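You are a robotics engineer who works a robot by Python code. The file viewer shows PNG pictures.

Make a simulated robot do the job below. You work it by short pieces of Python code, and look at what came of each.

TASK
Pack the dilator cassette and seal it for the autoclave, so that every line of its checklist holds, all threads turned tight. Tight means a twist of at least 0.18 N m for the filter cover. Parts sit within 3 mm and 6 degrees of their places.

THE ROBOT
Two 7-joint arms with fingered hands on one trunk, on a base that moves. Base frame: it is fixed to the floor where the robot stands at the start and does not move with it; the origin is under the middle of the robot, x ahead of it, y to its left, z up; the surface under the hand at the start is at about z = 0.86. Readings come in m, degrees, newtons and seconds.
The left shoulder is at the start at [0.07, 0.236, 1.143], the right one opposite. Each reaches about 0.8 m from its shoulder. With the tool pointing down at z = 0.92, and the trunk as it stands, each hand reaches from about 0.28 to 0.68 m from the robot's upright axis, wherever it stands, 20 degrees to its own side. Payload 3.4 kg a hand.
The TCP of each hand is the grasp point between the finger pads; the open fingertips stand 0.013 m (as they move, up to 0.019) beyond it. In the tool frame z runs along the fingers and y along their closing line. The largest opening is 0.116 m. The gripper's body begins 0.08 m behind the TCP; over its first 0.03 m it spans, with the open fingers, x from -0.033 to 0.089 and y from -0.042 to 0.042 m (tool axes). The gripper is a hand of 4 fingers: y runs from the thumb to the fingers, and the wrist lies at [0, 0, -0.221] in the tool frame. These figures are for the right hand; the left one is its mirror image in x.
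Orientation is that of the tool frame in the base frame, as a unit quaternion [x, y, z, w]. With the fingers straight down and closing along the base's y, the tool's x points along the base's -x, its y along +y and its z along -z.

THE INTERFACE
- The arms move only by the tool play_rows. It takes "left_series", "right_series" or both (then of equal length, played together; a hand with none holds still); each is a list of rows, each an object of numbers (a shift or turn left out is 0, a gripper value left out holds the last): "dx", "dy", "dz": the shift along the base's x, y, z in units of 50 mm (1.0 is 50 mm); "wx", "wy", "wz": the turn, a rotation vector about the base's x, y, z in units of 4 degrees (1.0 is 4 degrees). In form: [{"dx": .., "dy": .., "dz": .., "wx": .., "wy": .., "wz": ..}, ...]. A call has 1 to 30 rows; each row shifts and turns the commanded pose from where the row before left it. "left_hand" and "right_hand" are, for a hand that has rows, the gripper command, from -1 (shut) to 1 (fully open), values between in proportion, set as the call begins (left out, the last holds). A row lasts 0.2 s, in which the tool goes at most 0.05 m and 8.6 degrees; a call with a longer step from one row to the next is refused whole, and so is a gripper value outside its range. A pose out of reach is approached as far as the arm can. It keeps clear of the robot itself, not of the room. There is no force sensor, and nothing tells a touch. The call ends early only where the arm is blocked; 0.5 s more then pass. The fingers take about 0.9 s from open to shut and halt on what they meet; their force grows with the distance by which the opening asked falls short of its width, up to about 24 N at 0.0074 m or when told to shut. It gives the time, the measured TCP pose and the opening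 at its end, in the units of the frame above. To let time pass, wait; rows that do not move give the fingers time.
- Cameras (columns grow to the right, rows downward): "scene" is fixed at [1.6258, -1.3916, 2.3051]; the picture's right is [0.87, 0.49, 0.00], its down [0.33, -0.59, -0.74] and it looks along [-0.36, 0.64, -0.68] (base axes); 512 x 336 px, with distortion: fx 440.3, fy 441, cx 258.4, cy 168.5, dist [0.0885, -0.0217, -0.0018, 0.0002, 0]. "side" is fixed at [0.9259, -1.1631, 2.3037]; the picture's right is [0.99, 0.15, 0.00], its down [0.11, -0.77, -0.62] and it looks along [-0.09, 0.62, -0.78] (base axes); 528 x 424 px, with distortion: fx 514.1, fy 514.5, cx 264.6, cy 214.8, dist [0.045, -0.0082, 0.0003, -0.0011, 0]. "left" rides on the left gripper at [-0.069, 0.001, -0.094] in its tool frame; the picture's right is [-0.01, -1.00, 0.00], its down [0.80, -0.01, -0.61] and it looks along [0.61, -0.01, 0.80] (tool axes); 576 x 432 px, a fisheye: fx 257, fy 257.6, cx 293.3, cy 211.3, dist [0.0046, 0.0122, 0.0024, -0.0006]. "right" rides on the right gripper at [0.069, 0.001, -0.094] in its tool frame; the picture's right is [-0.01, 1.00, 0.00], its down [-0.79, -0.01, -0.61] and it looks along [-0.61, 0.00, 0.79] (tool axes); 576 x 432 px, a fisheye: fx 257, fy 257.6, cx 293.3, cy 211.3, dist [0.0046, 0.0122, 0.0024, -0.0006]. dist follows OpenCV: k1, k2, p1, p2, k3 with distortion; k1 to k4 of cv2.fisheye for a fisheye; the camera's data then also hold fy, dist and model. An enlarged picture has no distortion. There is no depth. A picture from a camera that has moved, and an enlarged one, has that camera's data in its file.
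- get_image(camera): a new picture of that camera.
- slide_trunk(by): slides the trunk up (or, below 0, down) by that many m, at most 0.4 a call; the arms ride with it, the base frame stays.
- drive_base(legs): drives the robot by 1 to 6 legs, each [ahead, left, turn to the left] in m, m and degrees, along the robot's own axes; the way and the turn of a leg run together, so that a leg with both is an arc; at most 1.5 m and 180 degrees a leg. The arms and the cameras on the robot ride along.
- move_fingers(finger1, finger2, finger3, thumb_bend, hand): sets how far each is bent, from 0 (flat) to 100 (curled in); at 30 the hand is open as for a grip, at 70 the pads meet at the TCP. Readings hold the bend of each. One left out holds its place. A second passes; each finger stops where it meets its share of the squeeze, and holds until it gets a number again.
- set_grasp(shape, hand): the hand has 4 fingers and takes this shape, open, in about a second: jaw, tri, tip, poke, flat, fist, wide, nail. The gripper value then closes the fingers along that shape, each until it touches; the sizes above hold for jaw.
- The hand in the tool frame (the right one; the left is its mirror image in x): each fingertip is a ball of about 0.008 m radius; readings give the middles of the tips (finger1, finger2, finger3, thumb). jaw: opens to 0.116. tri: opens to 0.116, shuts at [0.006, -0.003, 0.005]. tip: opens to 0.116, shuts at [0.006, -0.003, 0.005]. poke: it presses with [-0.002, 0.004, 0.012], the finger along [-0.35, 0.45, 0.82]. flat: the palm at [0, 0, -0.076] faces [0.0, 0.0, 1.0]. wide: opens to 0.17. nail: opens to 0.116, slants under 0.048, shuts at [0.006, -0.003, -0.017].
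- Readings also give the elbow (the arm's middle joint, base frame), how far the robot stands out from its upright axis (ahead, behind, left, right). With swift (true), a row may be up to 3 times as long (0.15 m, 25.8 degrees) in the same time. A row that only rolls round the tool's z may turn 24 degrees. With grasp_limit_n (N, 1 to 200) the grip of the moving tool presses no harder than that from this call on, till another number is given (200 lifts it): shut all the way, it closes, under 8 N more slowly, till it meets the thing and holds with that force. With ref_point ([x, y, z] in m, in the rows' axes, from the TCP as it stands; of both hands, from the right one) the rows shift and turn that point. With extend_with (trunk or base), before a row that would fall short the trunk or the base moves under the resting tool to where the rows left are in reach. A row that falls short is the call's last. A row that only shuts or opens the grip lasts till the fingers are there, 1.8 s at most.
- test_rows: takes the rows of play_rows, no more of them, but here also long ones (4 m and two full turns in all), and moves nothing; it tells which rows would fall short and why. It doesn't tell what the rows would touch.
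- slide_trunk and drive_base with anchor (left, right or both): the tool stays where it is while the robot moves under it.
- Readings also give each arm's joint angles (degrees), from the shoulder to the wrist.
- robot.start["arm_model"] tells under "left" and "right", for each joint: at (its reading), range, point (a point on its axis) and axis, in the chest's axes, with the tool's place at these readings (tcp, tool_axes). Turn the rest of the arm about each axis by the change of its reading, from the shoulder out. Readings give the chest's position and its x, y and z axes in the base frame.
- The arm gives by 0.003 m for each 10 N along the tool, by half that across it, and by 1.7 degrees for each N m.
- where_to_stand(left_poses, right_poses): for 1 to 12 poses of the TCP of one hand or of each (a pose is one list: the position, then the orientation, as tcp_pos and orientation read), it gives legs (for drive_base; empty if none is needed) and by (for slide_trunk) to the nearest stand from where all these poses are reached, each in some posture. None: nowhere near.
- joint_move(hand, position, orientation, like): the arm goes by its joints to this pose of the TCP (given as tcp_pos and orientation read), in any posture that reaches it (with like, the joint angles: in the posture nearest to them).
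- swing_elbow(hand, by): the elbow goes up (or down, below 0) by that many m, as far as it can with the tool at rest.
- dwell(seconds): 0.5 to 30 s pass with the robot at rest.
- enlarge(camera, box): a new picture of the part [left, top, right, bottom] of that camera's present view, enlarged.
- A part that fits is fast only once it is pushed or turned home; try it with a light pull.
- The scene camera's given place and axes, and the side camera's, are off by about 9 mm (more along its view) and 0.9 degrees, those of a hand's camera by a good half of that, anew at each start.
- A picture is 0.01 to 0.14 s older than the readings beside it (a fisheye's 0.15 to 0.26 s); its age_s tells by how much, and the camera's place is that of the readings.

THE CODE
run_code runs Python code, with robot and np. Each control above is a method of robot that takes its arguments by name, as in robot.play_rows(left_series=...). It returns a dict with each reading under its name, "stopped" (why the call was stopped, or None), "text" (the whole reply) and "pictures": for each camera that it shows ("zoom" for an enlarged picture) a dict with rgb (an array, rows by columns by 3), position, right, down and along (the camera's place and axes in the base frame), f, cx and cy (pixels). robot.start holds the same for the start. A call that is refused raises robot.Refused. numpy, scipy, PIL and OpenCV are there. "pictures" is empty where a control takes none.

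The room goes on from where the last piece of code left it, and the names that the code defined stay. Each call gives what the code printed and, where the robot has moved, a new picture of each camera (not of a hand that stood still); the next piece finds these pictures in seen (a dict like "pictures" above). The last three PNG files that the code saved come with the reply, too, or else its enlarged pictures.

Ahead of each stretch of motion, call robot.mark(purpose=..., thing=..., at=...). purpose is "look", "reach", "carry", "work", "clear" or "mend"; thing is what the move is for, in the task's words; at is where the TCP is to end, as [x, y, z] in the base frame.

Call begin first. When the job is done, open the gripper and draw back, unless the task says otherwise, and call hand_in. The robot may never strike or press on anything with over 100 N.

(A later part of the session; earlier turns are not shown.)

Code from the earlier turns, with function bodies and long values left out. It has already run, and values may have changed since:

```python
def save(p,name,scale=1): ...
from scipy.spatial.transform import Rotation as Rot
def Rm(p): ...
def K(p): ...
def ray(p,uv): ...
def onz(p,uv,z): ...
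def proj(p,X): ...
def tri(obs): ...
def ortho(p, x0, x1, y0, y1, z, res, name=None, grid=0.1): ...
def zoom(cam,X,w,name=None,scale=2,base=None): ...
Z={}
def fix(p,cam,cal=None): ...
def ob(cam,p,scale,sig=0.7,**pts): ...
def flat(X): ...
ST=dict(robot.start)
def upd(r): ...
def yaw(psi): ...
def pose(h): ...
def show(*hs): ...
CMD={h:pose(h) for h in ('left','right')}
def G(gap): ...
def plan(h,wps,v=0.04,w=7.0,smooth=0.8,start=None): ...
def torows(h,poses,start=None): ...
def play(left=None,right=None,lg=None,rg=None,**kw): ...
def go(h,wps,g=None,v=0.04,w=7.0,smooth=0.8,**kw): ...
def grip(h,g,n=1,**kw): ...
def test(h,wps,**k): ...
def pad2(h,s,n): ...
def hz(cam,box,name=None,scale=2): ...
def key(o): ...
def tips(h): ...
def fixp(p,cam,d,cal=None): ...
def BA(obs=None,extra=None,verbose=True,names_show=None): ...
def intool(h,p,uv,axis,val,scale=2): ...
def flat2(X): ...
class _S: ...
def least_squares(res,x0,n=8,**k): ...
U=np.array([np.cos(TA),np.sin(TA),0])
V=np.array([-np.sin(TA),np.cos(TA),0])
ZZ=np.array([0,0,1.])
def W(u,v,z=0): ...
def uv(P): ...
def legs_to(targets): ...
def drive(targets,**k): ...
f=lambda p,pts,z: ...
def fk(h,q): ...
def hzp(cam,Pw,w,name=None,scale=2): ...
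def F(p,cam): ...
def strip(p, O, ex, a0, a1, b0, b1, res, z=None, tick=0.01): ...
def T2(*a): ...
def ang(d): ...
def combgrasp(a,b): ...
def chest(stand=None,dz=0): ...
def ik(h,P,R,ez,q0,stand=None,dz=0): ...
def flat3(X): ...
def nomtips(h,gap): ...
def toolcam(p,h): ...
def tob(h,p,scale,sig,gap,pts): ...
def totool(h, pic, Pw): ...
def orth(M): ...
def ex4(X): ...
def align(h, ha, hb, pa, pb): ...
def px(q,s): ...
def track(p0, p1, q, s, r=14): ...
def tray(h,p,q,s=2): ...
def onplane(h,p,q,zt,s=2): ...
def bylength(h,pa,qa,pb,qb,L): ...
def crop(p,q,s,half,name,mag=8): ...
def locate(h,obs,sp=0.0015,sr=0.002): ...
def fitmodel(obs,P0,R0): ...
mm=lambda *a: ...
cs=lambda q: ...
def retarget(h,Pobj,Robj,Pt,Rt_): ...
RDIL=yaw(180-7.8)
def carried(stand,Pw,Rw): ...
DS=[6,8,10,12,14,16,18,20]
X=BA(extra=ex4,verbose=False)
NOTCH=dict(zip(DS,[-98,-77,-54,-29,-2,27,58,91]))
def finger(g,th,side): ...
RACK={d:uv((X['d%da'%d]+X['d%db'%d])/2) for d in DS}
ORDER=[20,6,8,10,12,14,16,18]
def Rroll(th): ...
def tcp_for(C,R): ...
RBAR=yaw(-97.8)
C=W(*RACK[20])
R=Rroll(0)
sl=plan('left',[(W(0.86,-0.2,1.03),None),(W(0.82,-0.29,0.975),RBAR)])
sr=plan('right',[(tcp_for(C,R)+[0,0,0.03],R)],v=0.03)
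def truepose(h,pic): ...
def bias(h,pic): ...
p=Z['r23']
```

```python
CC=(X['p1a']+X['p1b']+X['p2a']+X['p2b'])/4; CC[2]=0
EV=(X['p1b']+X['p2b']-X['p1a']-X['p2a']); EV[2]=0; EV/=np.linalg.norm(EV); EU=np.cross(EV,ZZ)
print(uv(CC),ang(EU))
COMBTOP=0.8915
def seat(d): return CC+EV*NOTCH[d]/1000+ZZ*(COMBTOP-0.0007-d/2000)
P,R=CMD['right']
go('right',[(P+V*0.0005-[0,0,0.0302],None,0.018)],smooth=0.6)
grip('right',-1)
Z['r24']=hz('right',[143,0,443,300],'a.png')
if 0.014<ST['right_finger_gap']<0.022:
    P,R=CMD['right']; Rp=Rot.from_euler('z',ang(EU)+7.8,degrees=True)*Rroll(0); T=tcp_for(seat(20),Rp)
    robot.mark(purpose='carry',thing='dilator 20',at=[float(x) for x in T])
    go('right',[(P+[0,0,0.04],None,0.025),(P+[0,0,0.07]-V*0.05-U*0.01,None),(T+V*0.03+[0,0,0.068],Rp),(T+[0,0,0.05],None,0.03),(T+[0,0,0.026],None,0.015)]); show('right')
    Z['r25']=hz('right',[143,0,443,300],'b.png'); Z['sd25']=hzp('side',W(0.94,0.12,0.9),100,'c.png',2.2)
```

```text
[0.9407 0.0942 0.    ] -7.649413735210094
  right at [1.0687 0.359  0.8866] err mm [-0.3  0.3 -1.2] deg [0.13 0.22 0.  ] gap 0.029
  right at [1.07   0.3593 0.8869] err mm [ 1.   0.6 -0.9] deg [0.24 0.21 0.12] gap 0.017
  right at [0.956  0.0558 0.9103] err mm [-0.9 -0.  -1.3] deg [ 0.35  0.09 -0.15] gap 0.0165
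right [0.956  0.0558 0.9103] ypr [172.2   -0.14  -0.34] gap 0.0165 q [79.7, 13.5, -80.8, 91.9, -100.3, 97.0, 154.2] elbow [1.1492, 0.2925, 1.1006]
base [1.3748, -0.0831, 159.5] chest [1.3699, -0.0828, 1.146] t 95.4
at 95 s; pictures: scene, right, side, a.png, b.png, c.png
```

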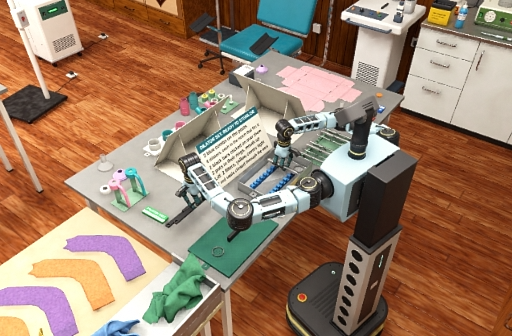

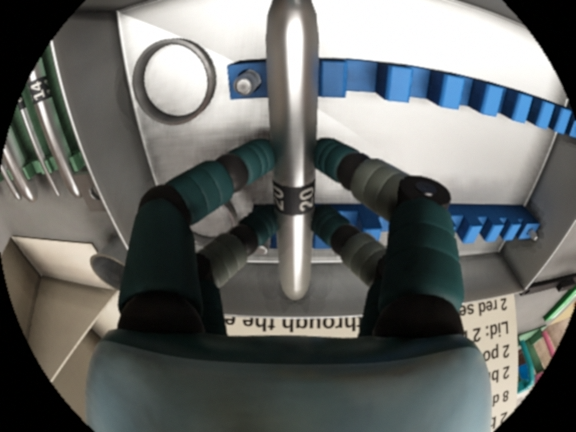

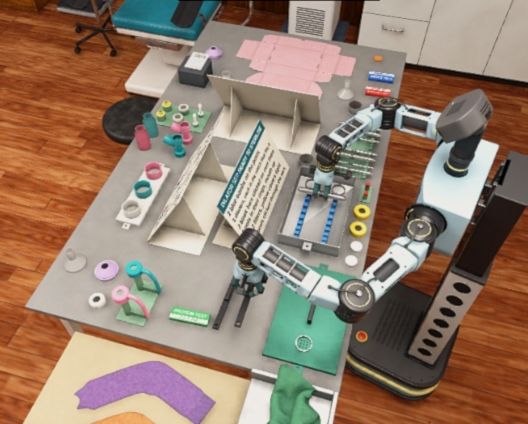

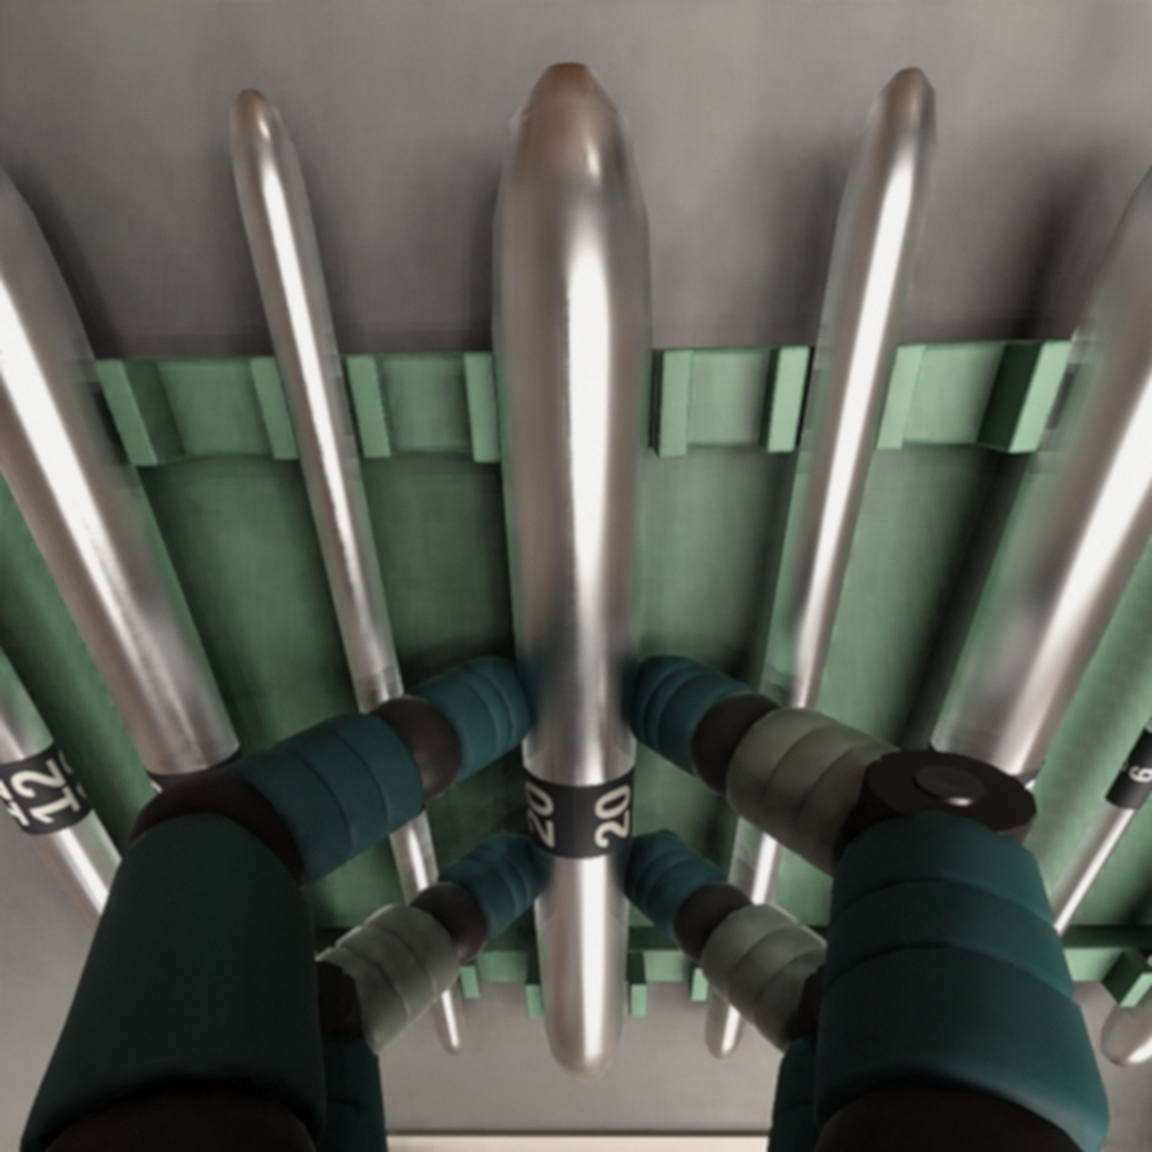

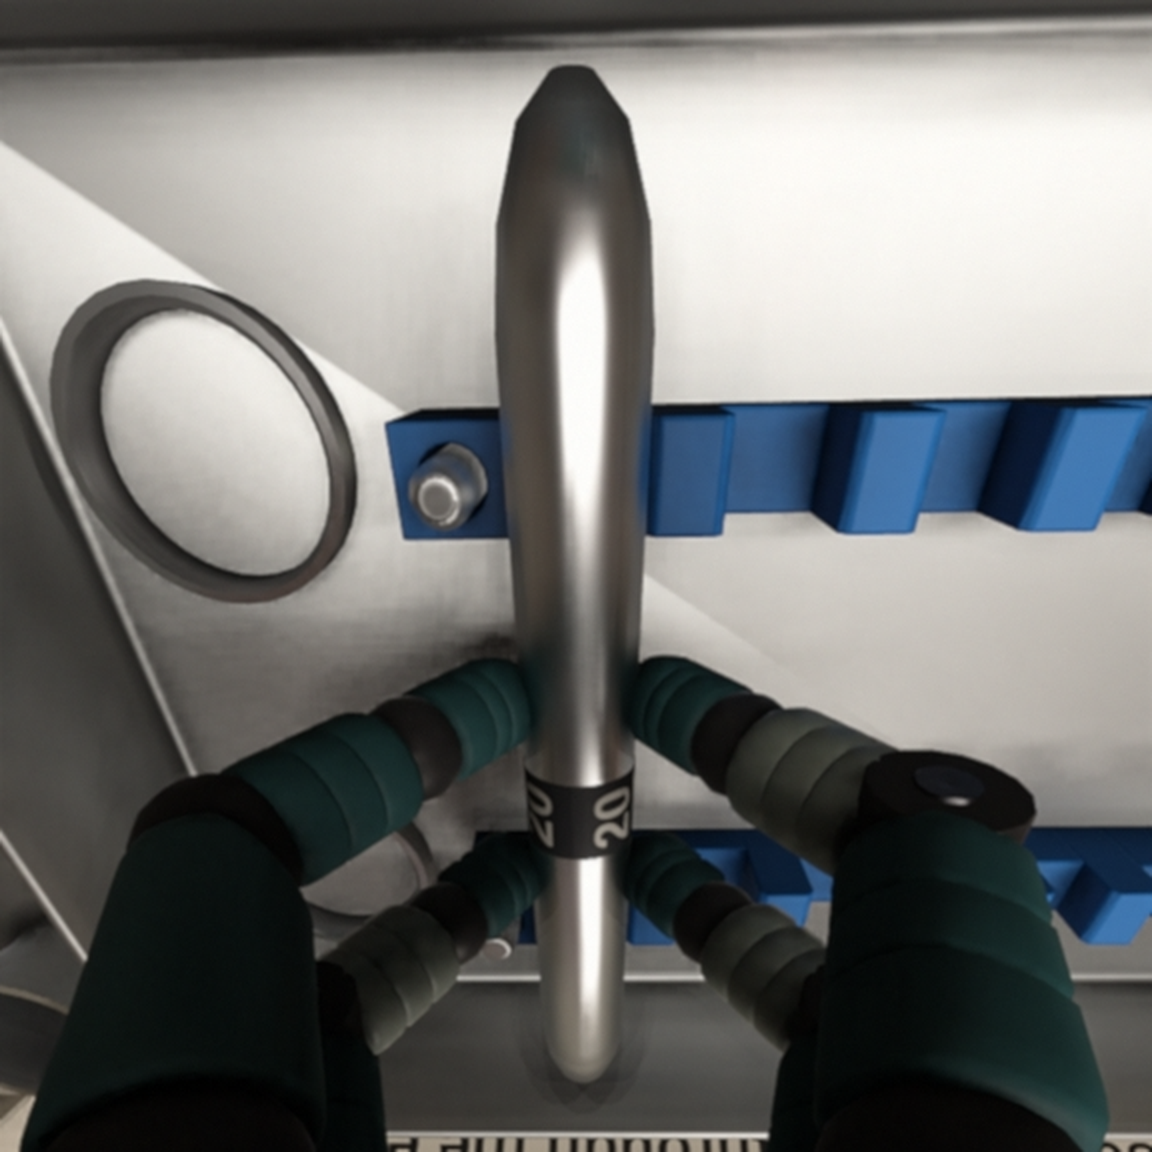

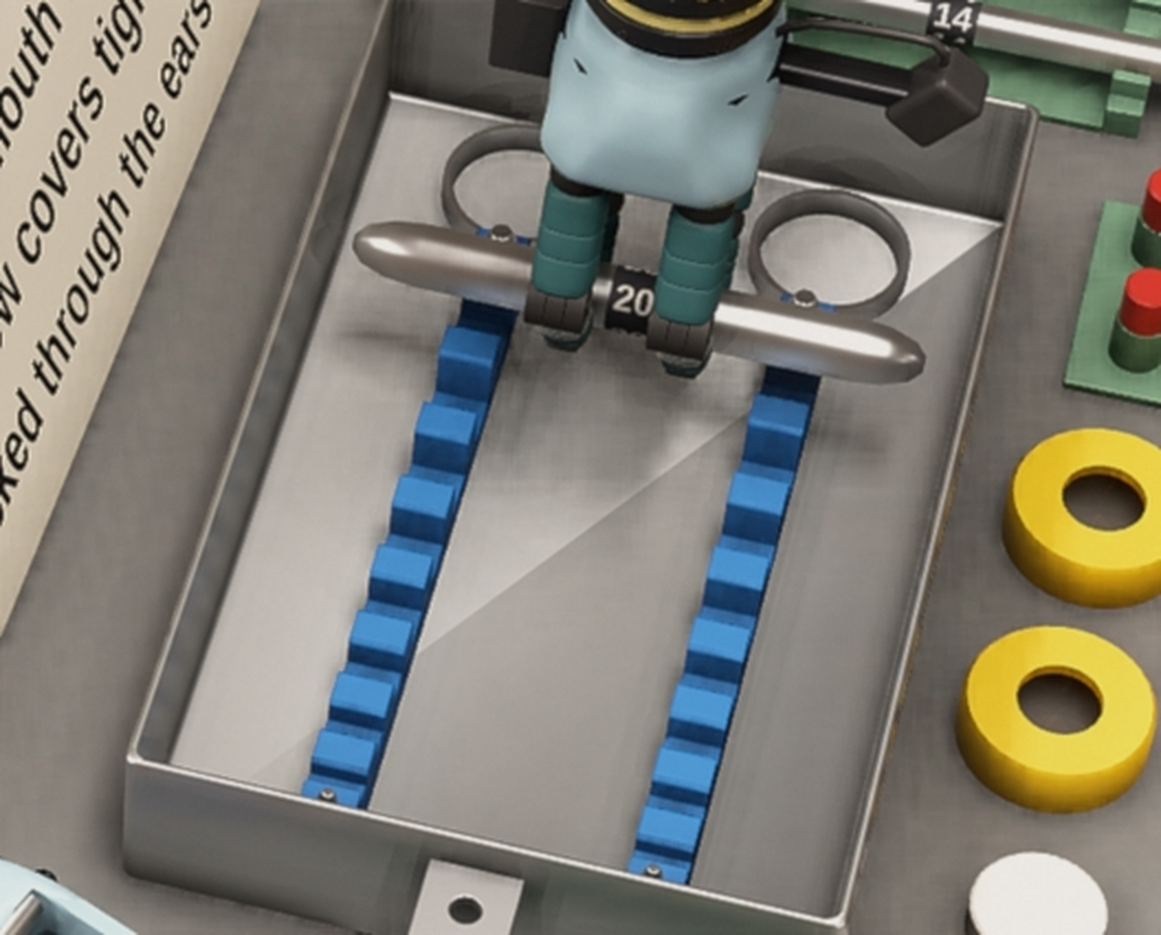

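```python
p=Z['r25']
locate('right',[(p,(436,495),2,X['p2b']),(p,(498,945),2,X['p1b'])]); bias('right',p)
def cas(P): P=np.array(P)-CC; return np.array([P@EU,P@EV,P[2]-COMBTOP])*1000
a=tri([(F(p,'right'),px((583,1078),2)),(F(Z['sd25'],'side'),px((353,242),2.2))]); b=tri([(F(p,'right'),px((572,66),2)),(F(Z['sd25'],'side'),px((925,363),2.2))])
print(cas(a[0]),a[1],cas(b[0]),b[1],'target',cas(seat(20)))
for q in ((386,423),(405,539),(655,408),(724,411),(722,535),(866,409),(934,410)): print(q,cas(onz(F(p,'right'),px(q,2),COMBTOP)).round(1))
print(bylength('right',p,(583,1078),p,(572,66),0.179))
```

```text
located [ 0.01  0.04 -0.09] [0.  0.3 1.8] res px [ 0.6 -0.2 -1.1  0.4]
true-cmd (u,v,z) mm [-1.5  0.8  1.1] rot [ 0.23  0.21 -0.22]
[-90.6233  90.8252  17.9327] [0.0012102005113029512, 0.0012102005113028456] [88.5776 90.7786 17.5238] [0.0003114754253913869, 0.00031147542539112887] target [  0.   91.  -10.7]
(386, 423) [ 56.3 120.6   0. ]
(405, 539) [ 39.6 120.6   0. ]
(655, 408) [57.5 78.9  0. ]
(724, 411) [57.  68.3  0. ]
(722, 535) [39.4 66.6  0. ]
(866, 409) [56.9 46.7  0. ]
(934, 410) [56.6 36.3  0. ]
(array([-0.0893,  0.0005,  0.0026]), array([0.0897, 0.0008, 0.0026]))
at 95 s; pictures: none, as the robot has not moved
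```

```python
P,R=CMD['right']; Pd=P+EU*0.001-[0,0,0.0285]
go('right',[(Pd,None,0.010)],smooth=0.6)
Z['r26']=hz('right',[143,0,443,300],'a.png')
robot.mark(purpose='clear',thing='dilator 20',at=[float(x) for x in Pd+[0,0,0.06]])
grip('right',G(0.026))
R6=Rroll(-4); T6=tcp_for(W(*RACK[6]),R6)
robot.mark(purpose='reach',thing='dilator 6',at=[float(x) for x in T6])
go('right',[(Pd+[0,0,0.035],None,0.025),(Pd+[0,0,0.062]+V*0.03,None),(T6+[0,0,0.072]-V*0.02,R6)])
go('right',[(T6+[0,0,0.024],R6,0.03)],g=G(0.0105),smooth=0.6)
Z['r27']=hz('right',[143,0,443,300],'b.png'); Z['sd27']=hzp('side',W(0.94,0.12,0.9),100,'c.png',2.2)
```

```text
right at [0.9582 0.0568 0.8855] err mm [0.3 1.1 2.4] deg [ 0.12  0.11 -0.15] gap 0.0175
  right at [0.9592 0.0579 0.882 ] err mm [ 1.3  2.2 -1.1] deg [ 0.12  0.11 -0.15] gap 0.0247
  right at [1.0511 0.2306 0.9526] err mm [-0.5 -1.2 -0.4] deg [0.02 0.04 0.11] gap 0.0269
  right at [1.0553 0.2504 0.9037] err mm [ 1.  -1.3 -1.3] deg [ 0.12 -0.2   0.1 ] gap 0.0109
at 101 s; pictures: scene, right, side, a.png, b.png, c.png
```

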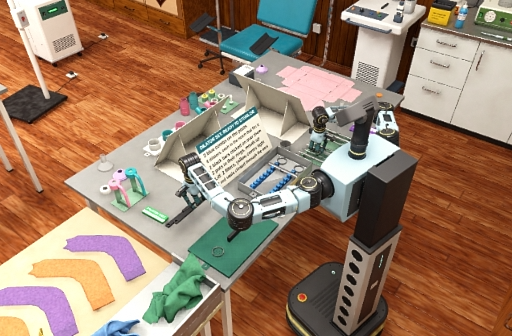

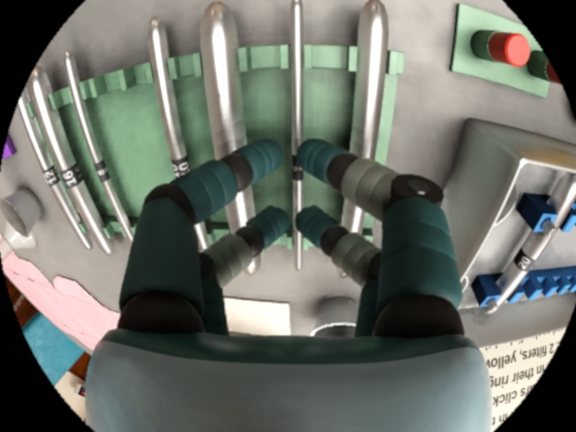

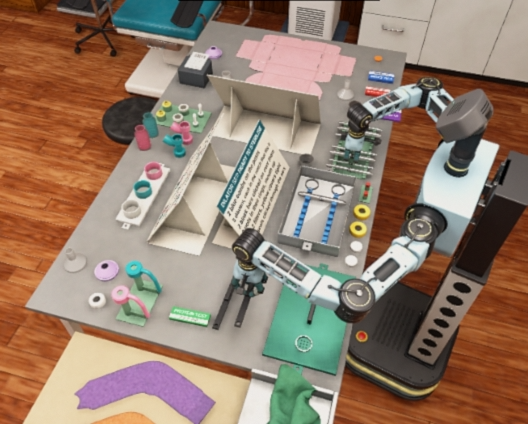

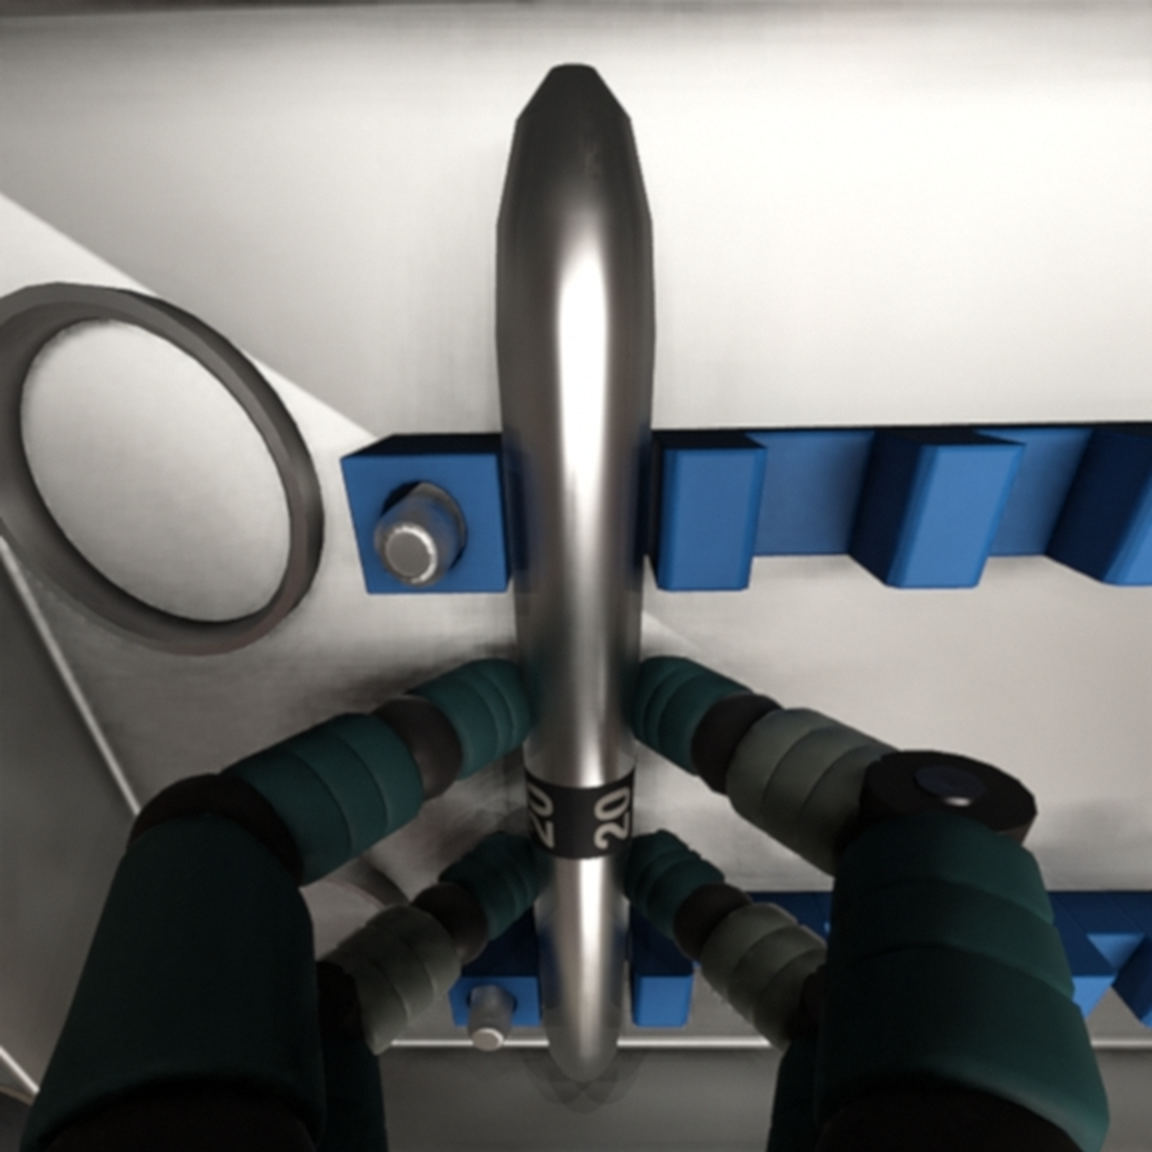

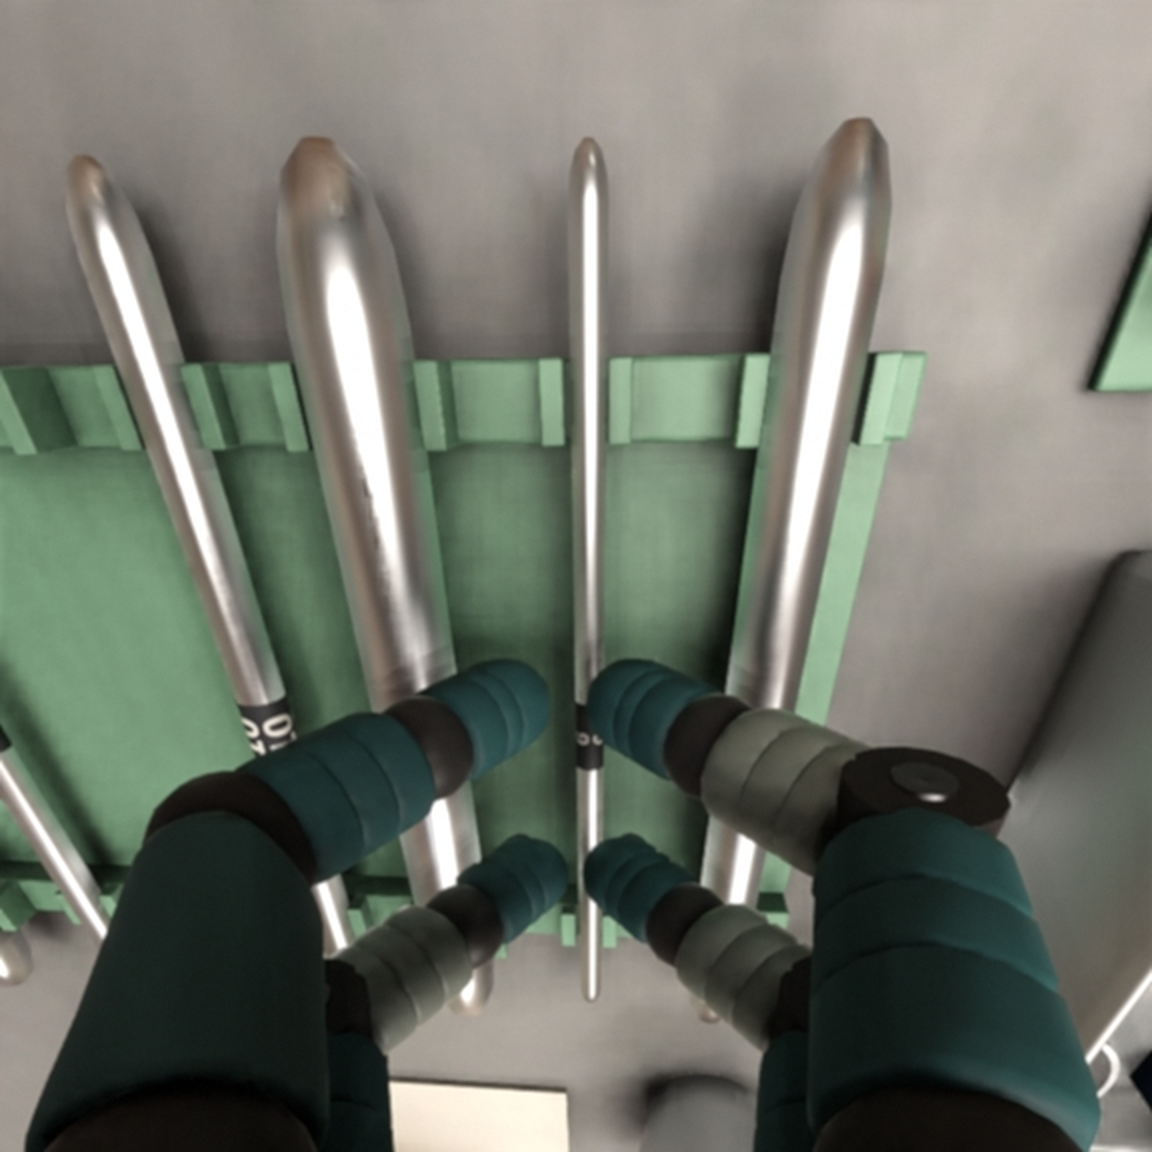

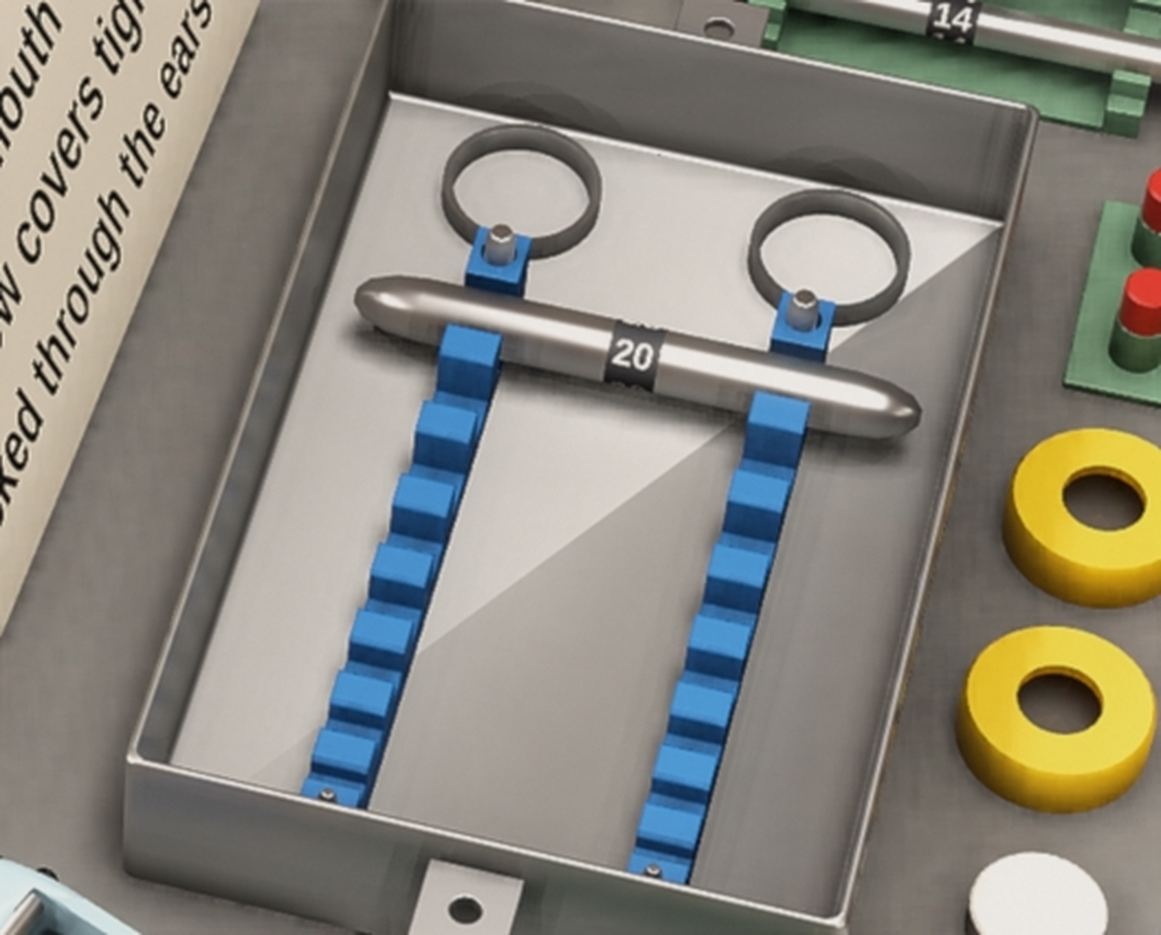

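```python
print(ST['right_fingertips'],ST['right_bend'],ST['right_finger_gap'])
Z['r27b']=hz('right',[243,125,343,245],'a.png')
p=Z['r27']
for q,xx in (((549,705),.019),((588,705),.019),((567,873),-.019),((585,873),-.019)):
    o,d=tray('right',p,q); print((o+d*(0.005-o[2])/d[2])*1000)
print(bylength('right',p,(591,1001),p,(588,137),0.179))
locate('right',[(p,q,2,X[n]) for n,q in dict(d6a=(591,1001),d6b=(588,137),d10b=(82,155),d18b=(315,138),d14b=(860,118)).items()]); bias('right',p)
```

```text
[[0.0196, 0.0115, 0.0031], [-0.0197, 0.0105, 0.0044], [-0.0192, -0.0108, 0.0046], [0.019, -0.0127, 0.0043]] [69.0, 69.0, 68.0, 66.0] 0.0109
[17.7549 -4.5306  5.    ]
[17.6864  2.2023  5.    ]
[-19.8262  -2.2686   5.    ]
[-19.8573   1.4659   5.    ]
(array([-0.0897,  0.003 ,  0.0291]), array([0.0893, 0.0026, 0.0291]))
located [ 0.03 -0.04  0.05] [-1.2 -0.3 -0.3] res px [ 0.8 -0.3  0.5 -0.4 -0.4 -0.1 -0.1  0.4 -0.3  0.3]
true-cmd (u,v,z) mm [0.1 1.1 0.6] rot [ 0.21 -0.11  0.06]
at 101 s; pictures: a.png
```

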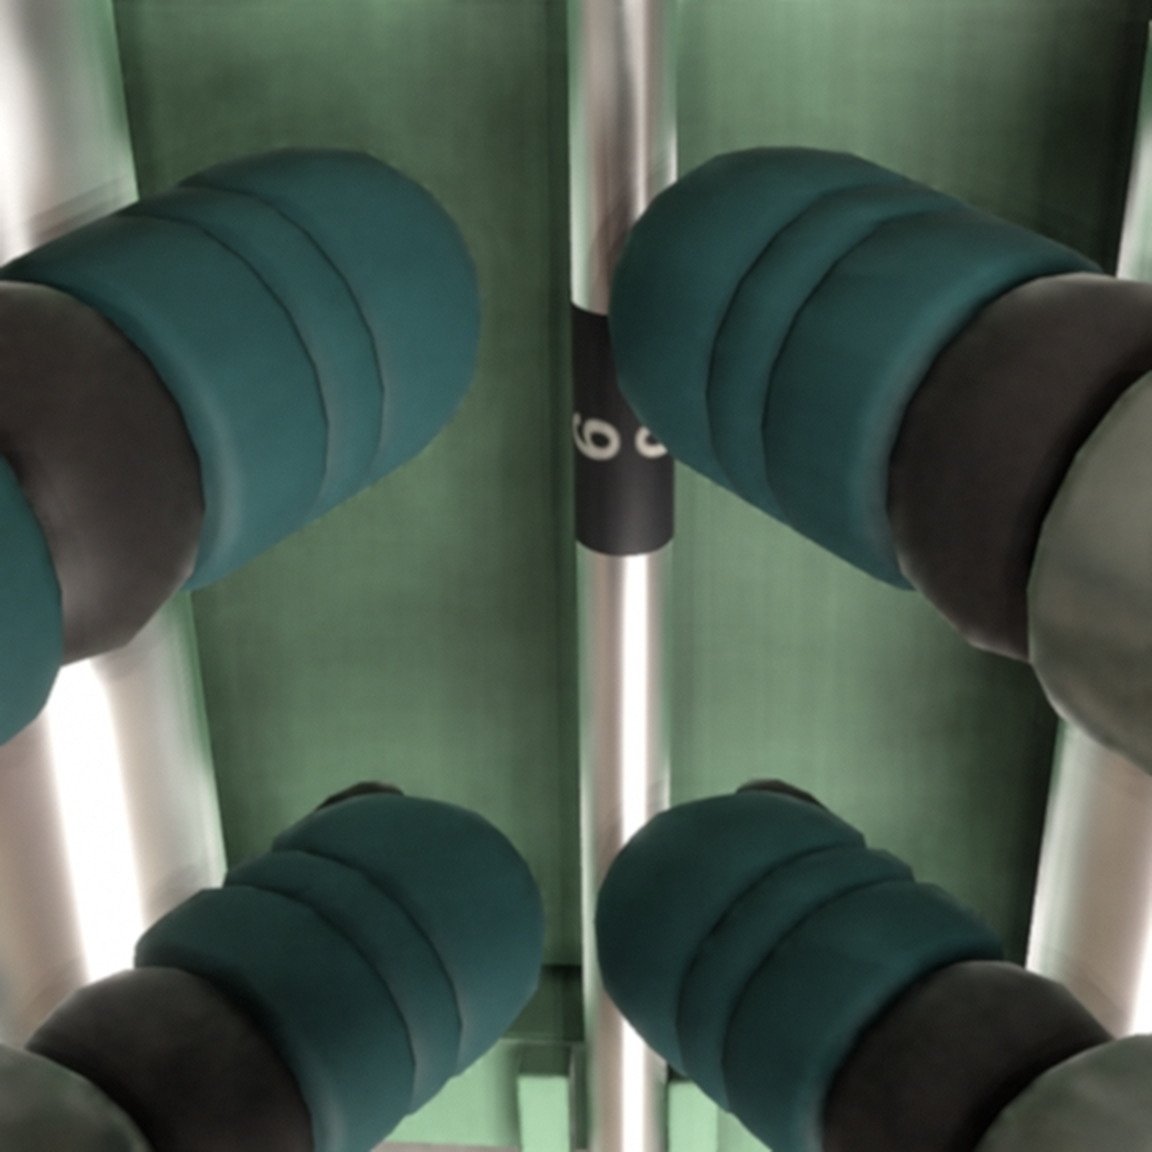

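```python
P,R=CMD['right']; T6=P+R.apply([-0.0002,0.0032,0.0243])
go('right',[(T6-R.apply([0,0,0.014]),None,0.01)],g=G(0.0145),smooth=0.4)
def gaps(h):
    t=np.array(ST[h+'_fingertips'])*1000; print('gaps',(t[0,1]-t[3,1]-16).round(1),(t[1,1]-t[2,1]-16).round(1),'mid',((t[0,1]+t[3,1])/2).round(1),((t[1,1]+t[2,1])/2).round(1),'z',t[:,2],ST[h+'_bend'])
gaps('right')
Z['r28']=hz('right',[143,0,443,300],'a.png')
```

```text
right at [1.0539 0.2493 0.8953] err mm [0.1 0.1 0.8] deg [ 0.23 -0.32 -0.01] gap 0.0156
gaps 14.0 14.4 mid -0.2 0.2 z [3.9 3.6 4.  5. ] [65.0, 65.0, 65.0, 65.0]
at 102 s; pictures: scene, right, side, a.png
```

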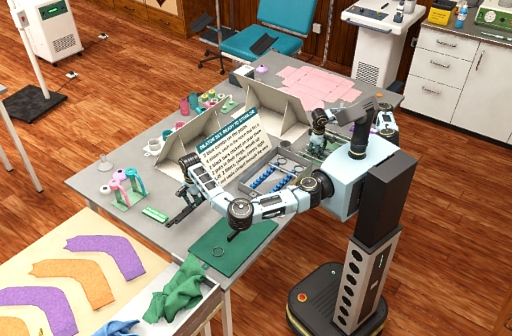

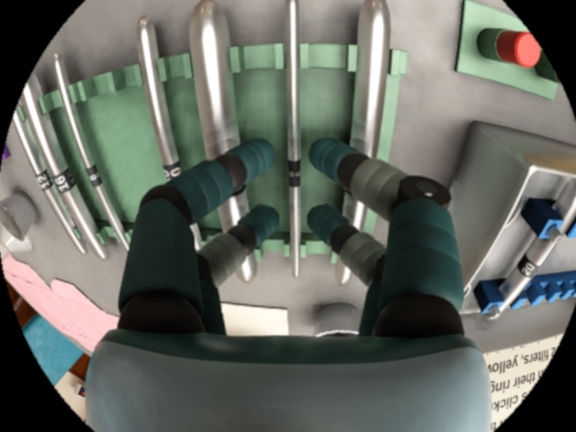

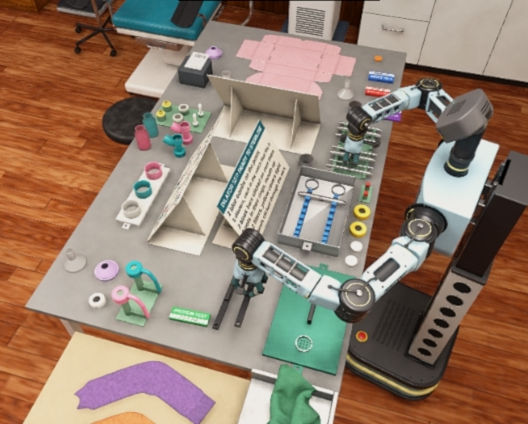

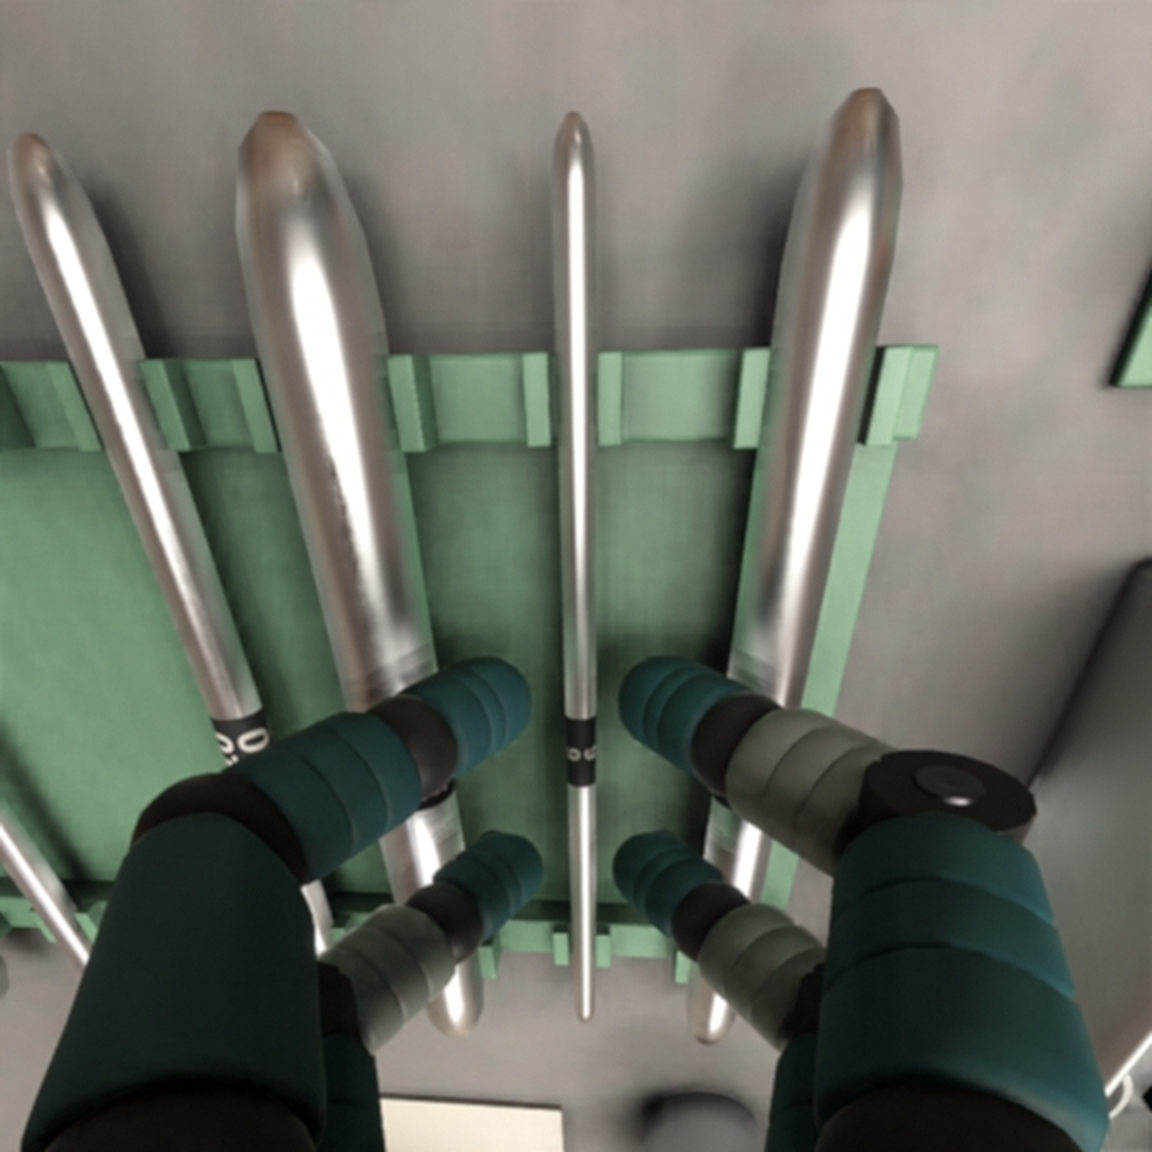

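```python
a,b=bylength('right',Z['r28'],(585,1022),Z['r28'],(572,112),0.179); print(a,b)
P,R=CMD['right']; m=(a+b)/2; T6=P+R.apply([m[0],m[1]+0.0002,m[2]-0.0042])
go('right',[(T6,None,0.008)],g=G(0.0113),smooth=0.5); gaps('right')
grip('right',-1); gaps('right')
Z['r29']=hz('right',[143,0,443,300],'a.png')
```

```text
[-0.089   0.0011  0.0208] [0.09   0.0005 0.0208]
  right at [1.0546 0.2509 0.8796] err mm [0.3 1.6 1.7] deg [ 0.02 -0.08  0.11] gap 0.0093
gaps 8.7 9.4 mid -0.5 -0.2 z [4.4 4.  5.7 4.7] [67.0, 67.0, 67.0, 67.0]
  right at [1.0549 0.2502 0.8775] err mm [ 0.6  0.9 -0.4] deg [ 0.13 -0.08  0.11] gap 0.0
gaps -9.8 -10.0 mid 0.0 -0.8 z [2.1 2.3 3.4 2.6] [73.0, 73.0, 72.0, 74.0]
at 105 s; pictures: scene, right, side, a.png
```

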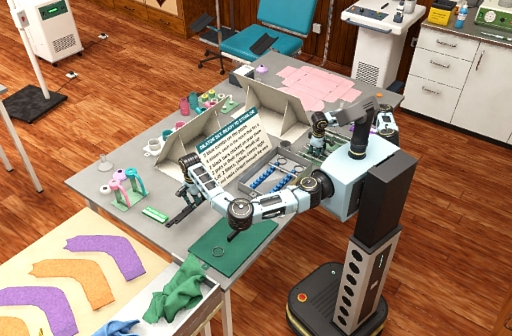

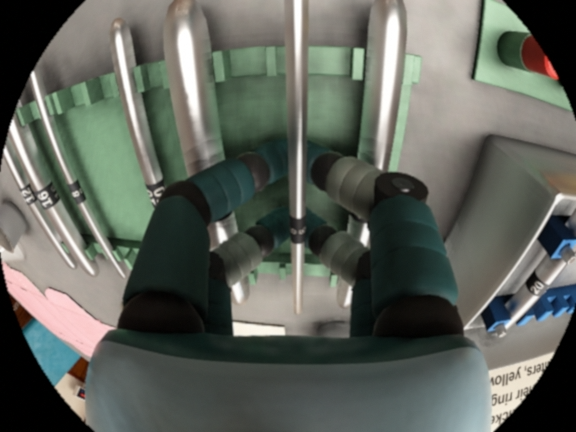

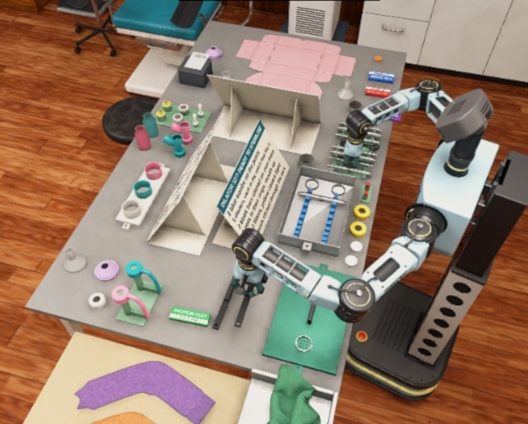

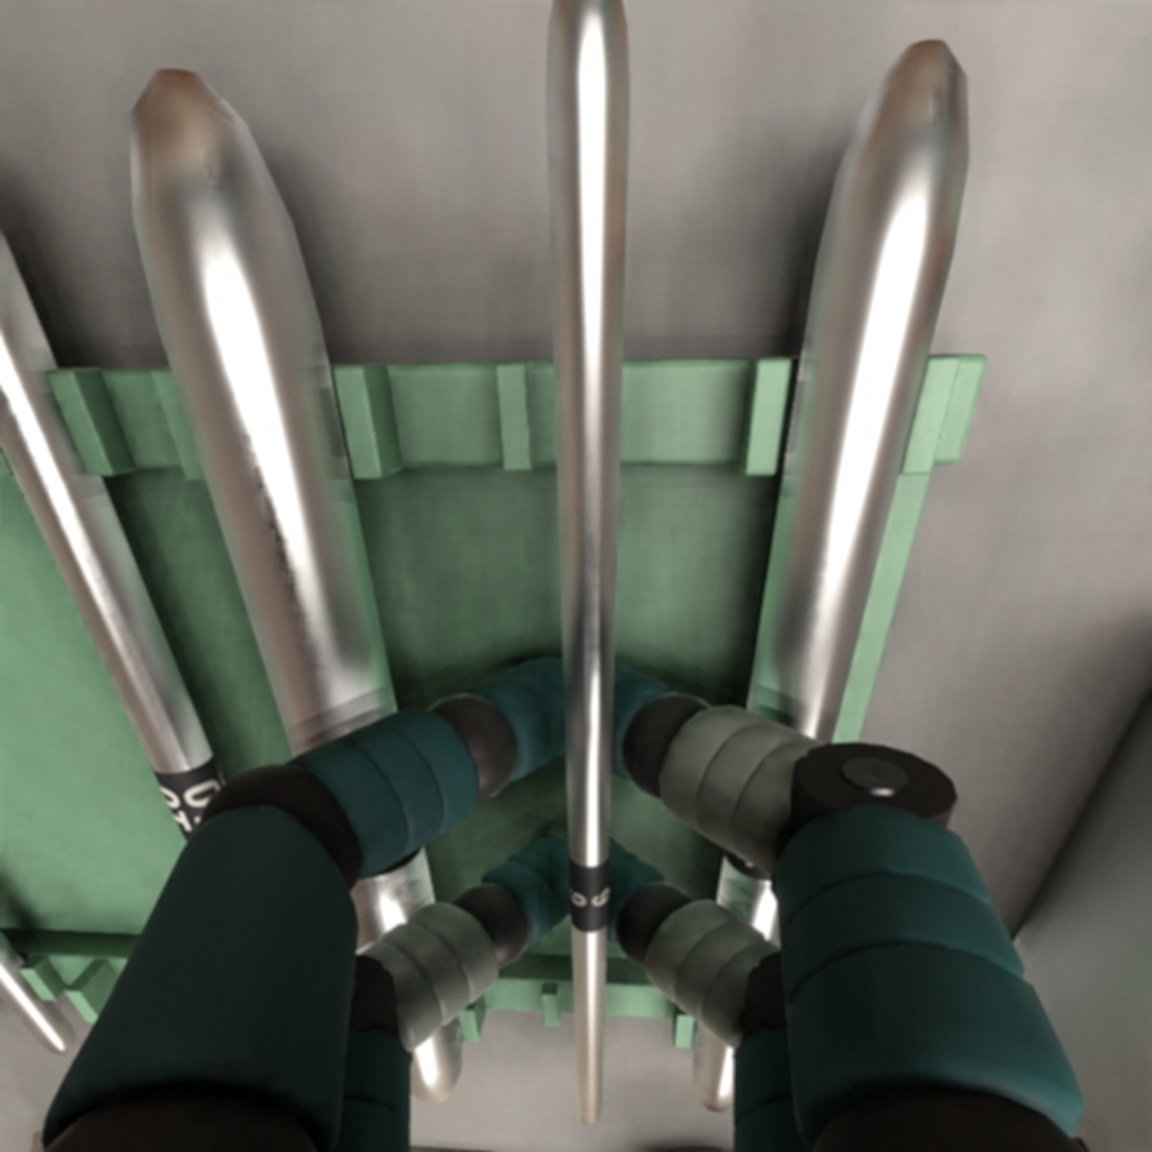

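```python
p=Z['r29']; Z['r29w']=hz('right',[100,0,486,300],'a.png')
locate('right',[(p,q,2,X[n]) for n,q in dict(d18b=(172,70),d14b=(930,41),d8a=(63,1051)).items() if n!='d8a']+[(p,(63,1051),2,X['d10a'])]); bias('right',p)
print('old rod in tool',totool('right',p,[X['d6a'],X['d6b']]))
Z['sd29']=hzp('side',W(1.01,0.39,0.89),66,'b.png',2.2)
```

```text
located [0.1  0.14 0.48] [-0.5 -0.  -2.4] res px [  0.4  -2.   -1.1   0.2 122.6  14.2]
true-cmd (u,v,z) mm [ 0.7  1.2 -2.9] rot [0.29 0.09 0.47]
old rod in tool [[-0.0904 -0.0016 -0.0007]
 [ 0.0887 -0.0011 -0.0013]]
at 105 s; pictures: a.png, b.png
```

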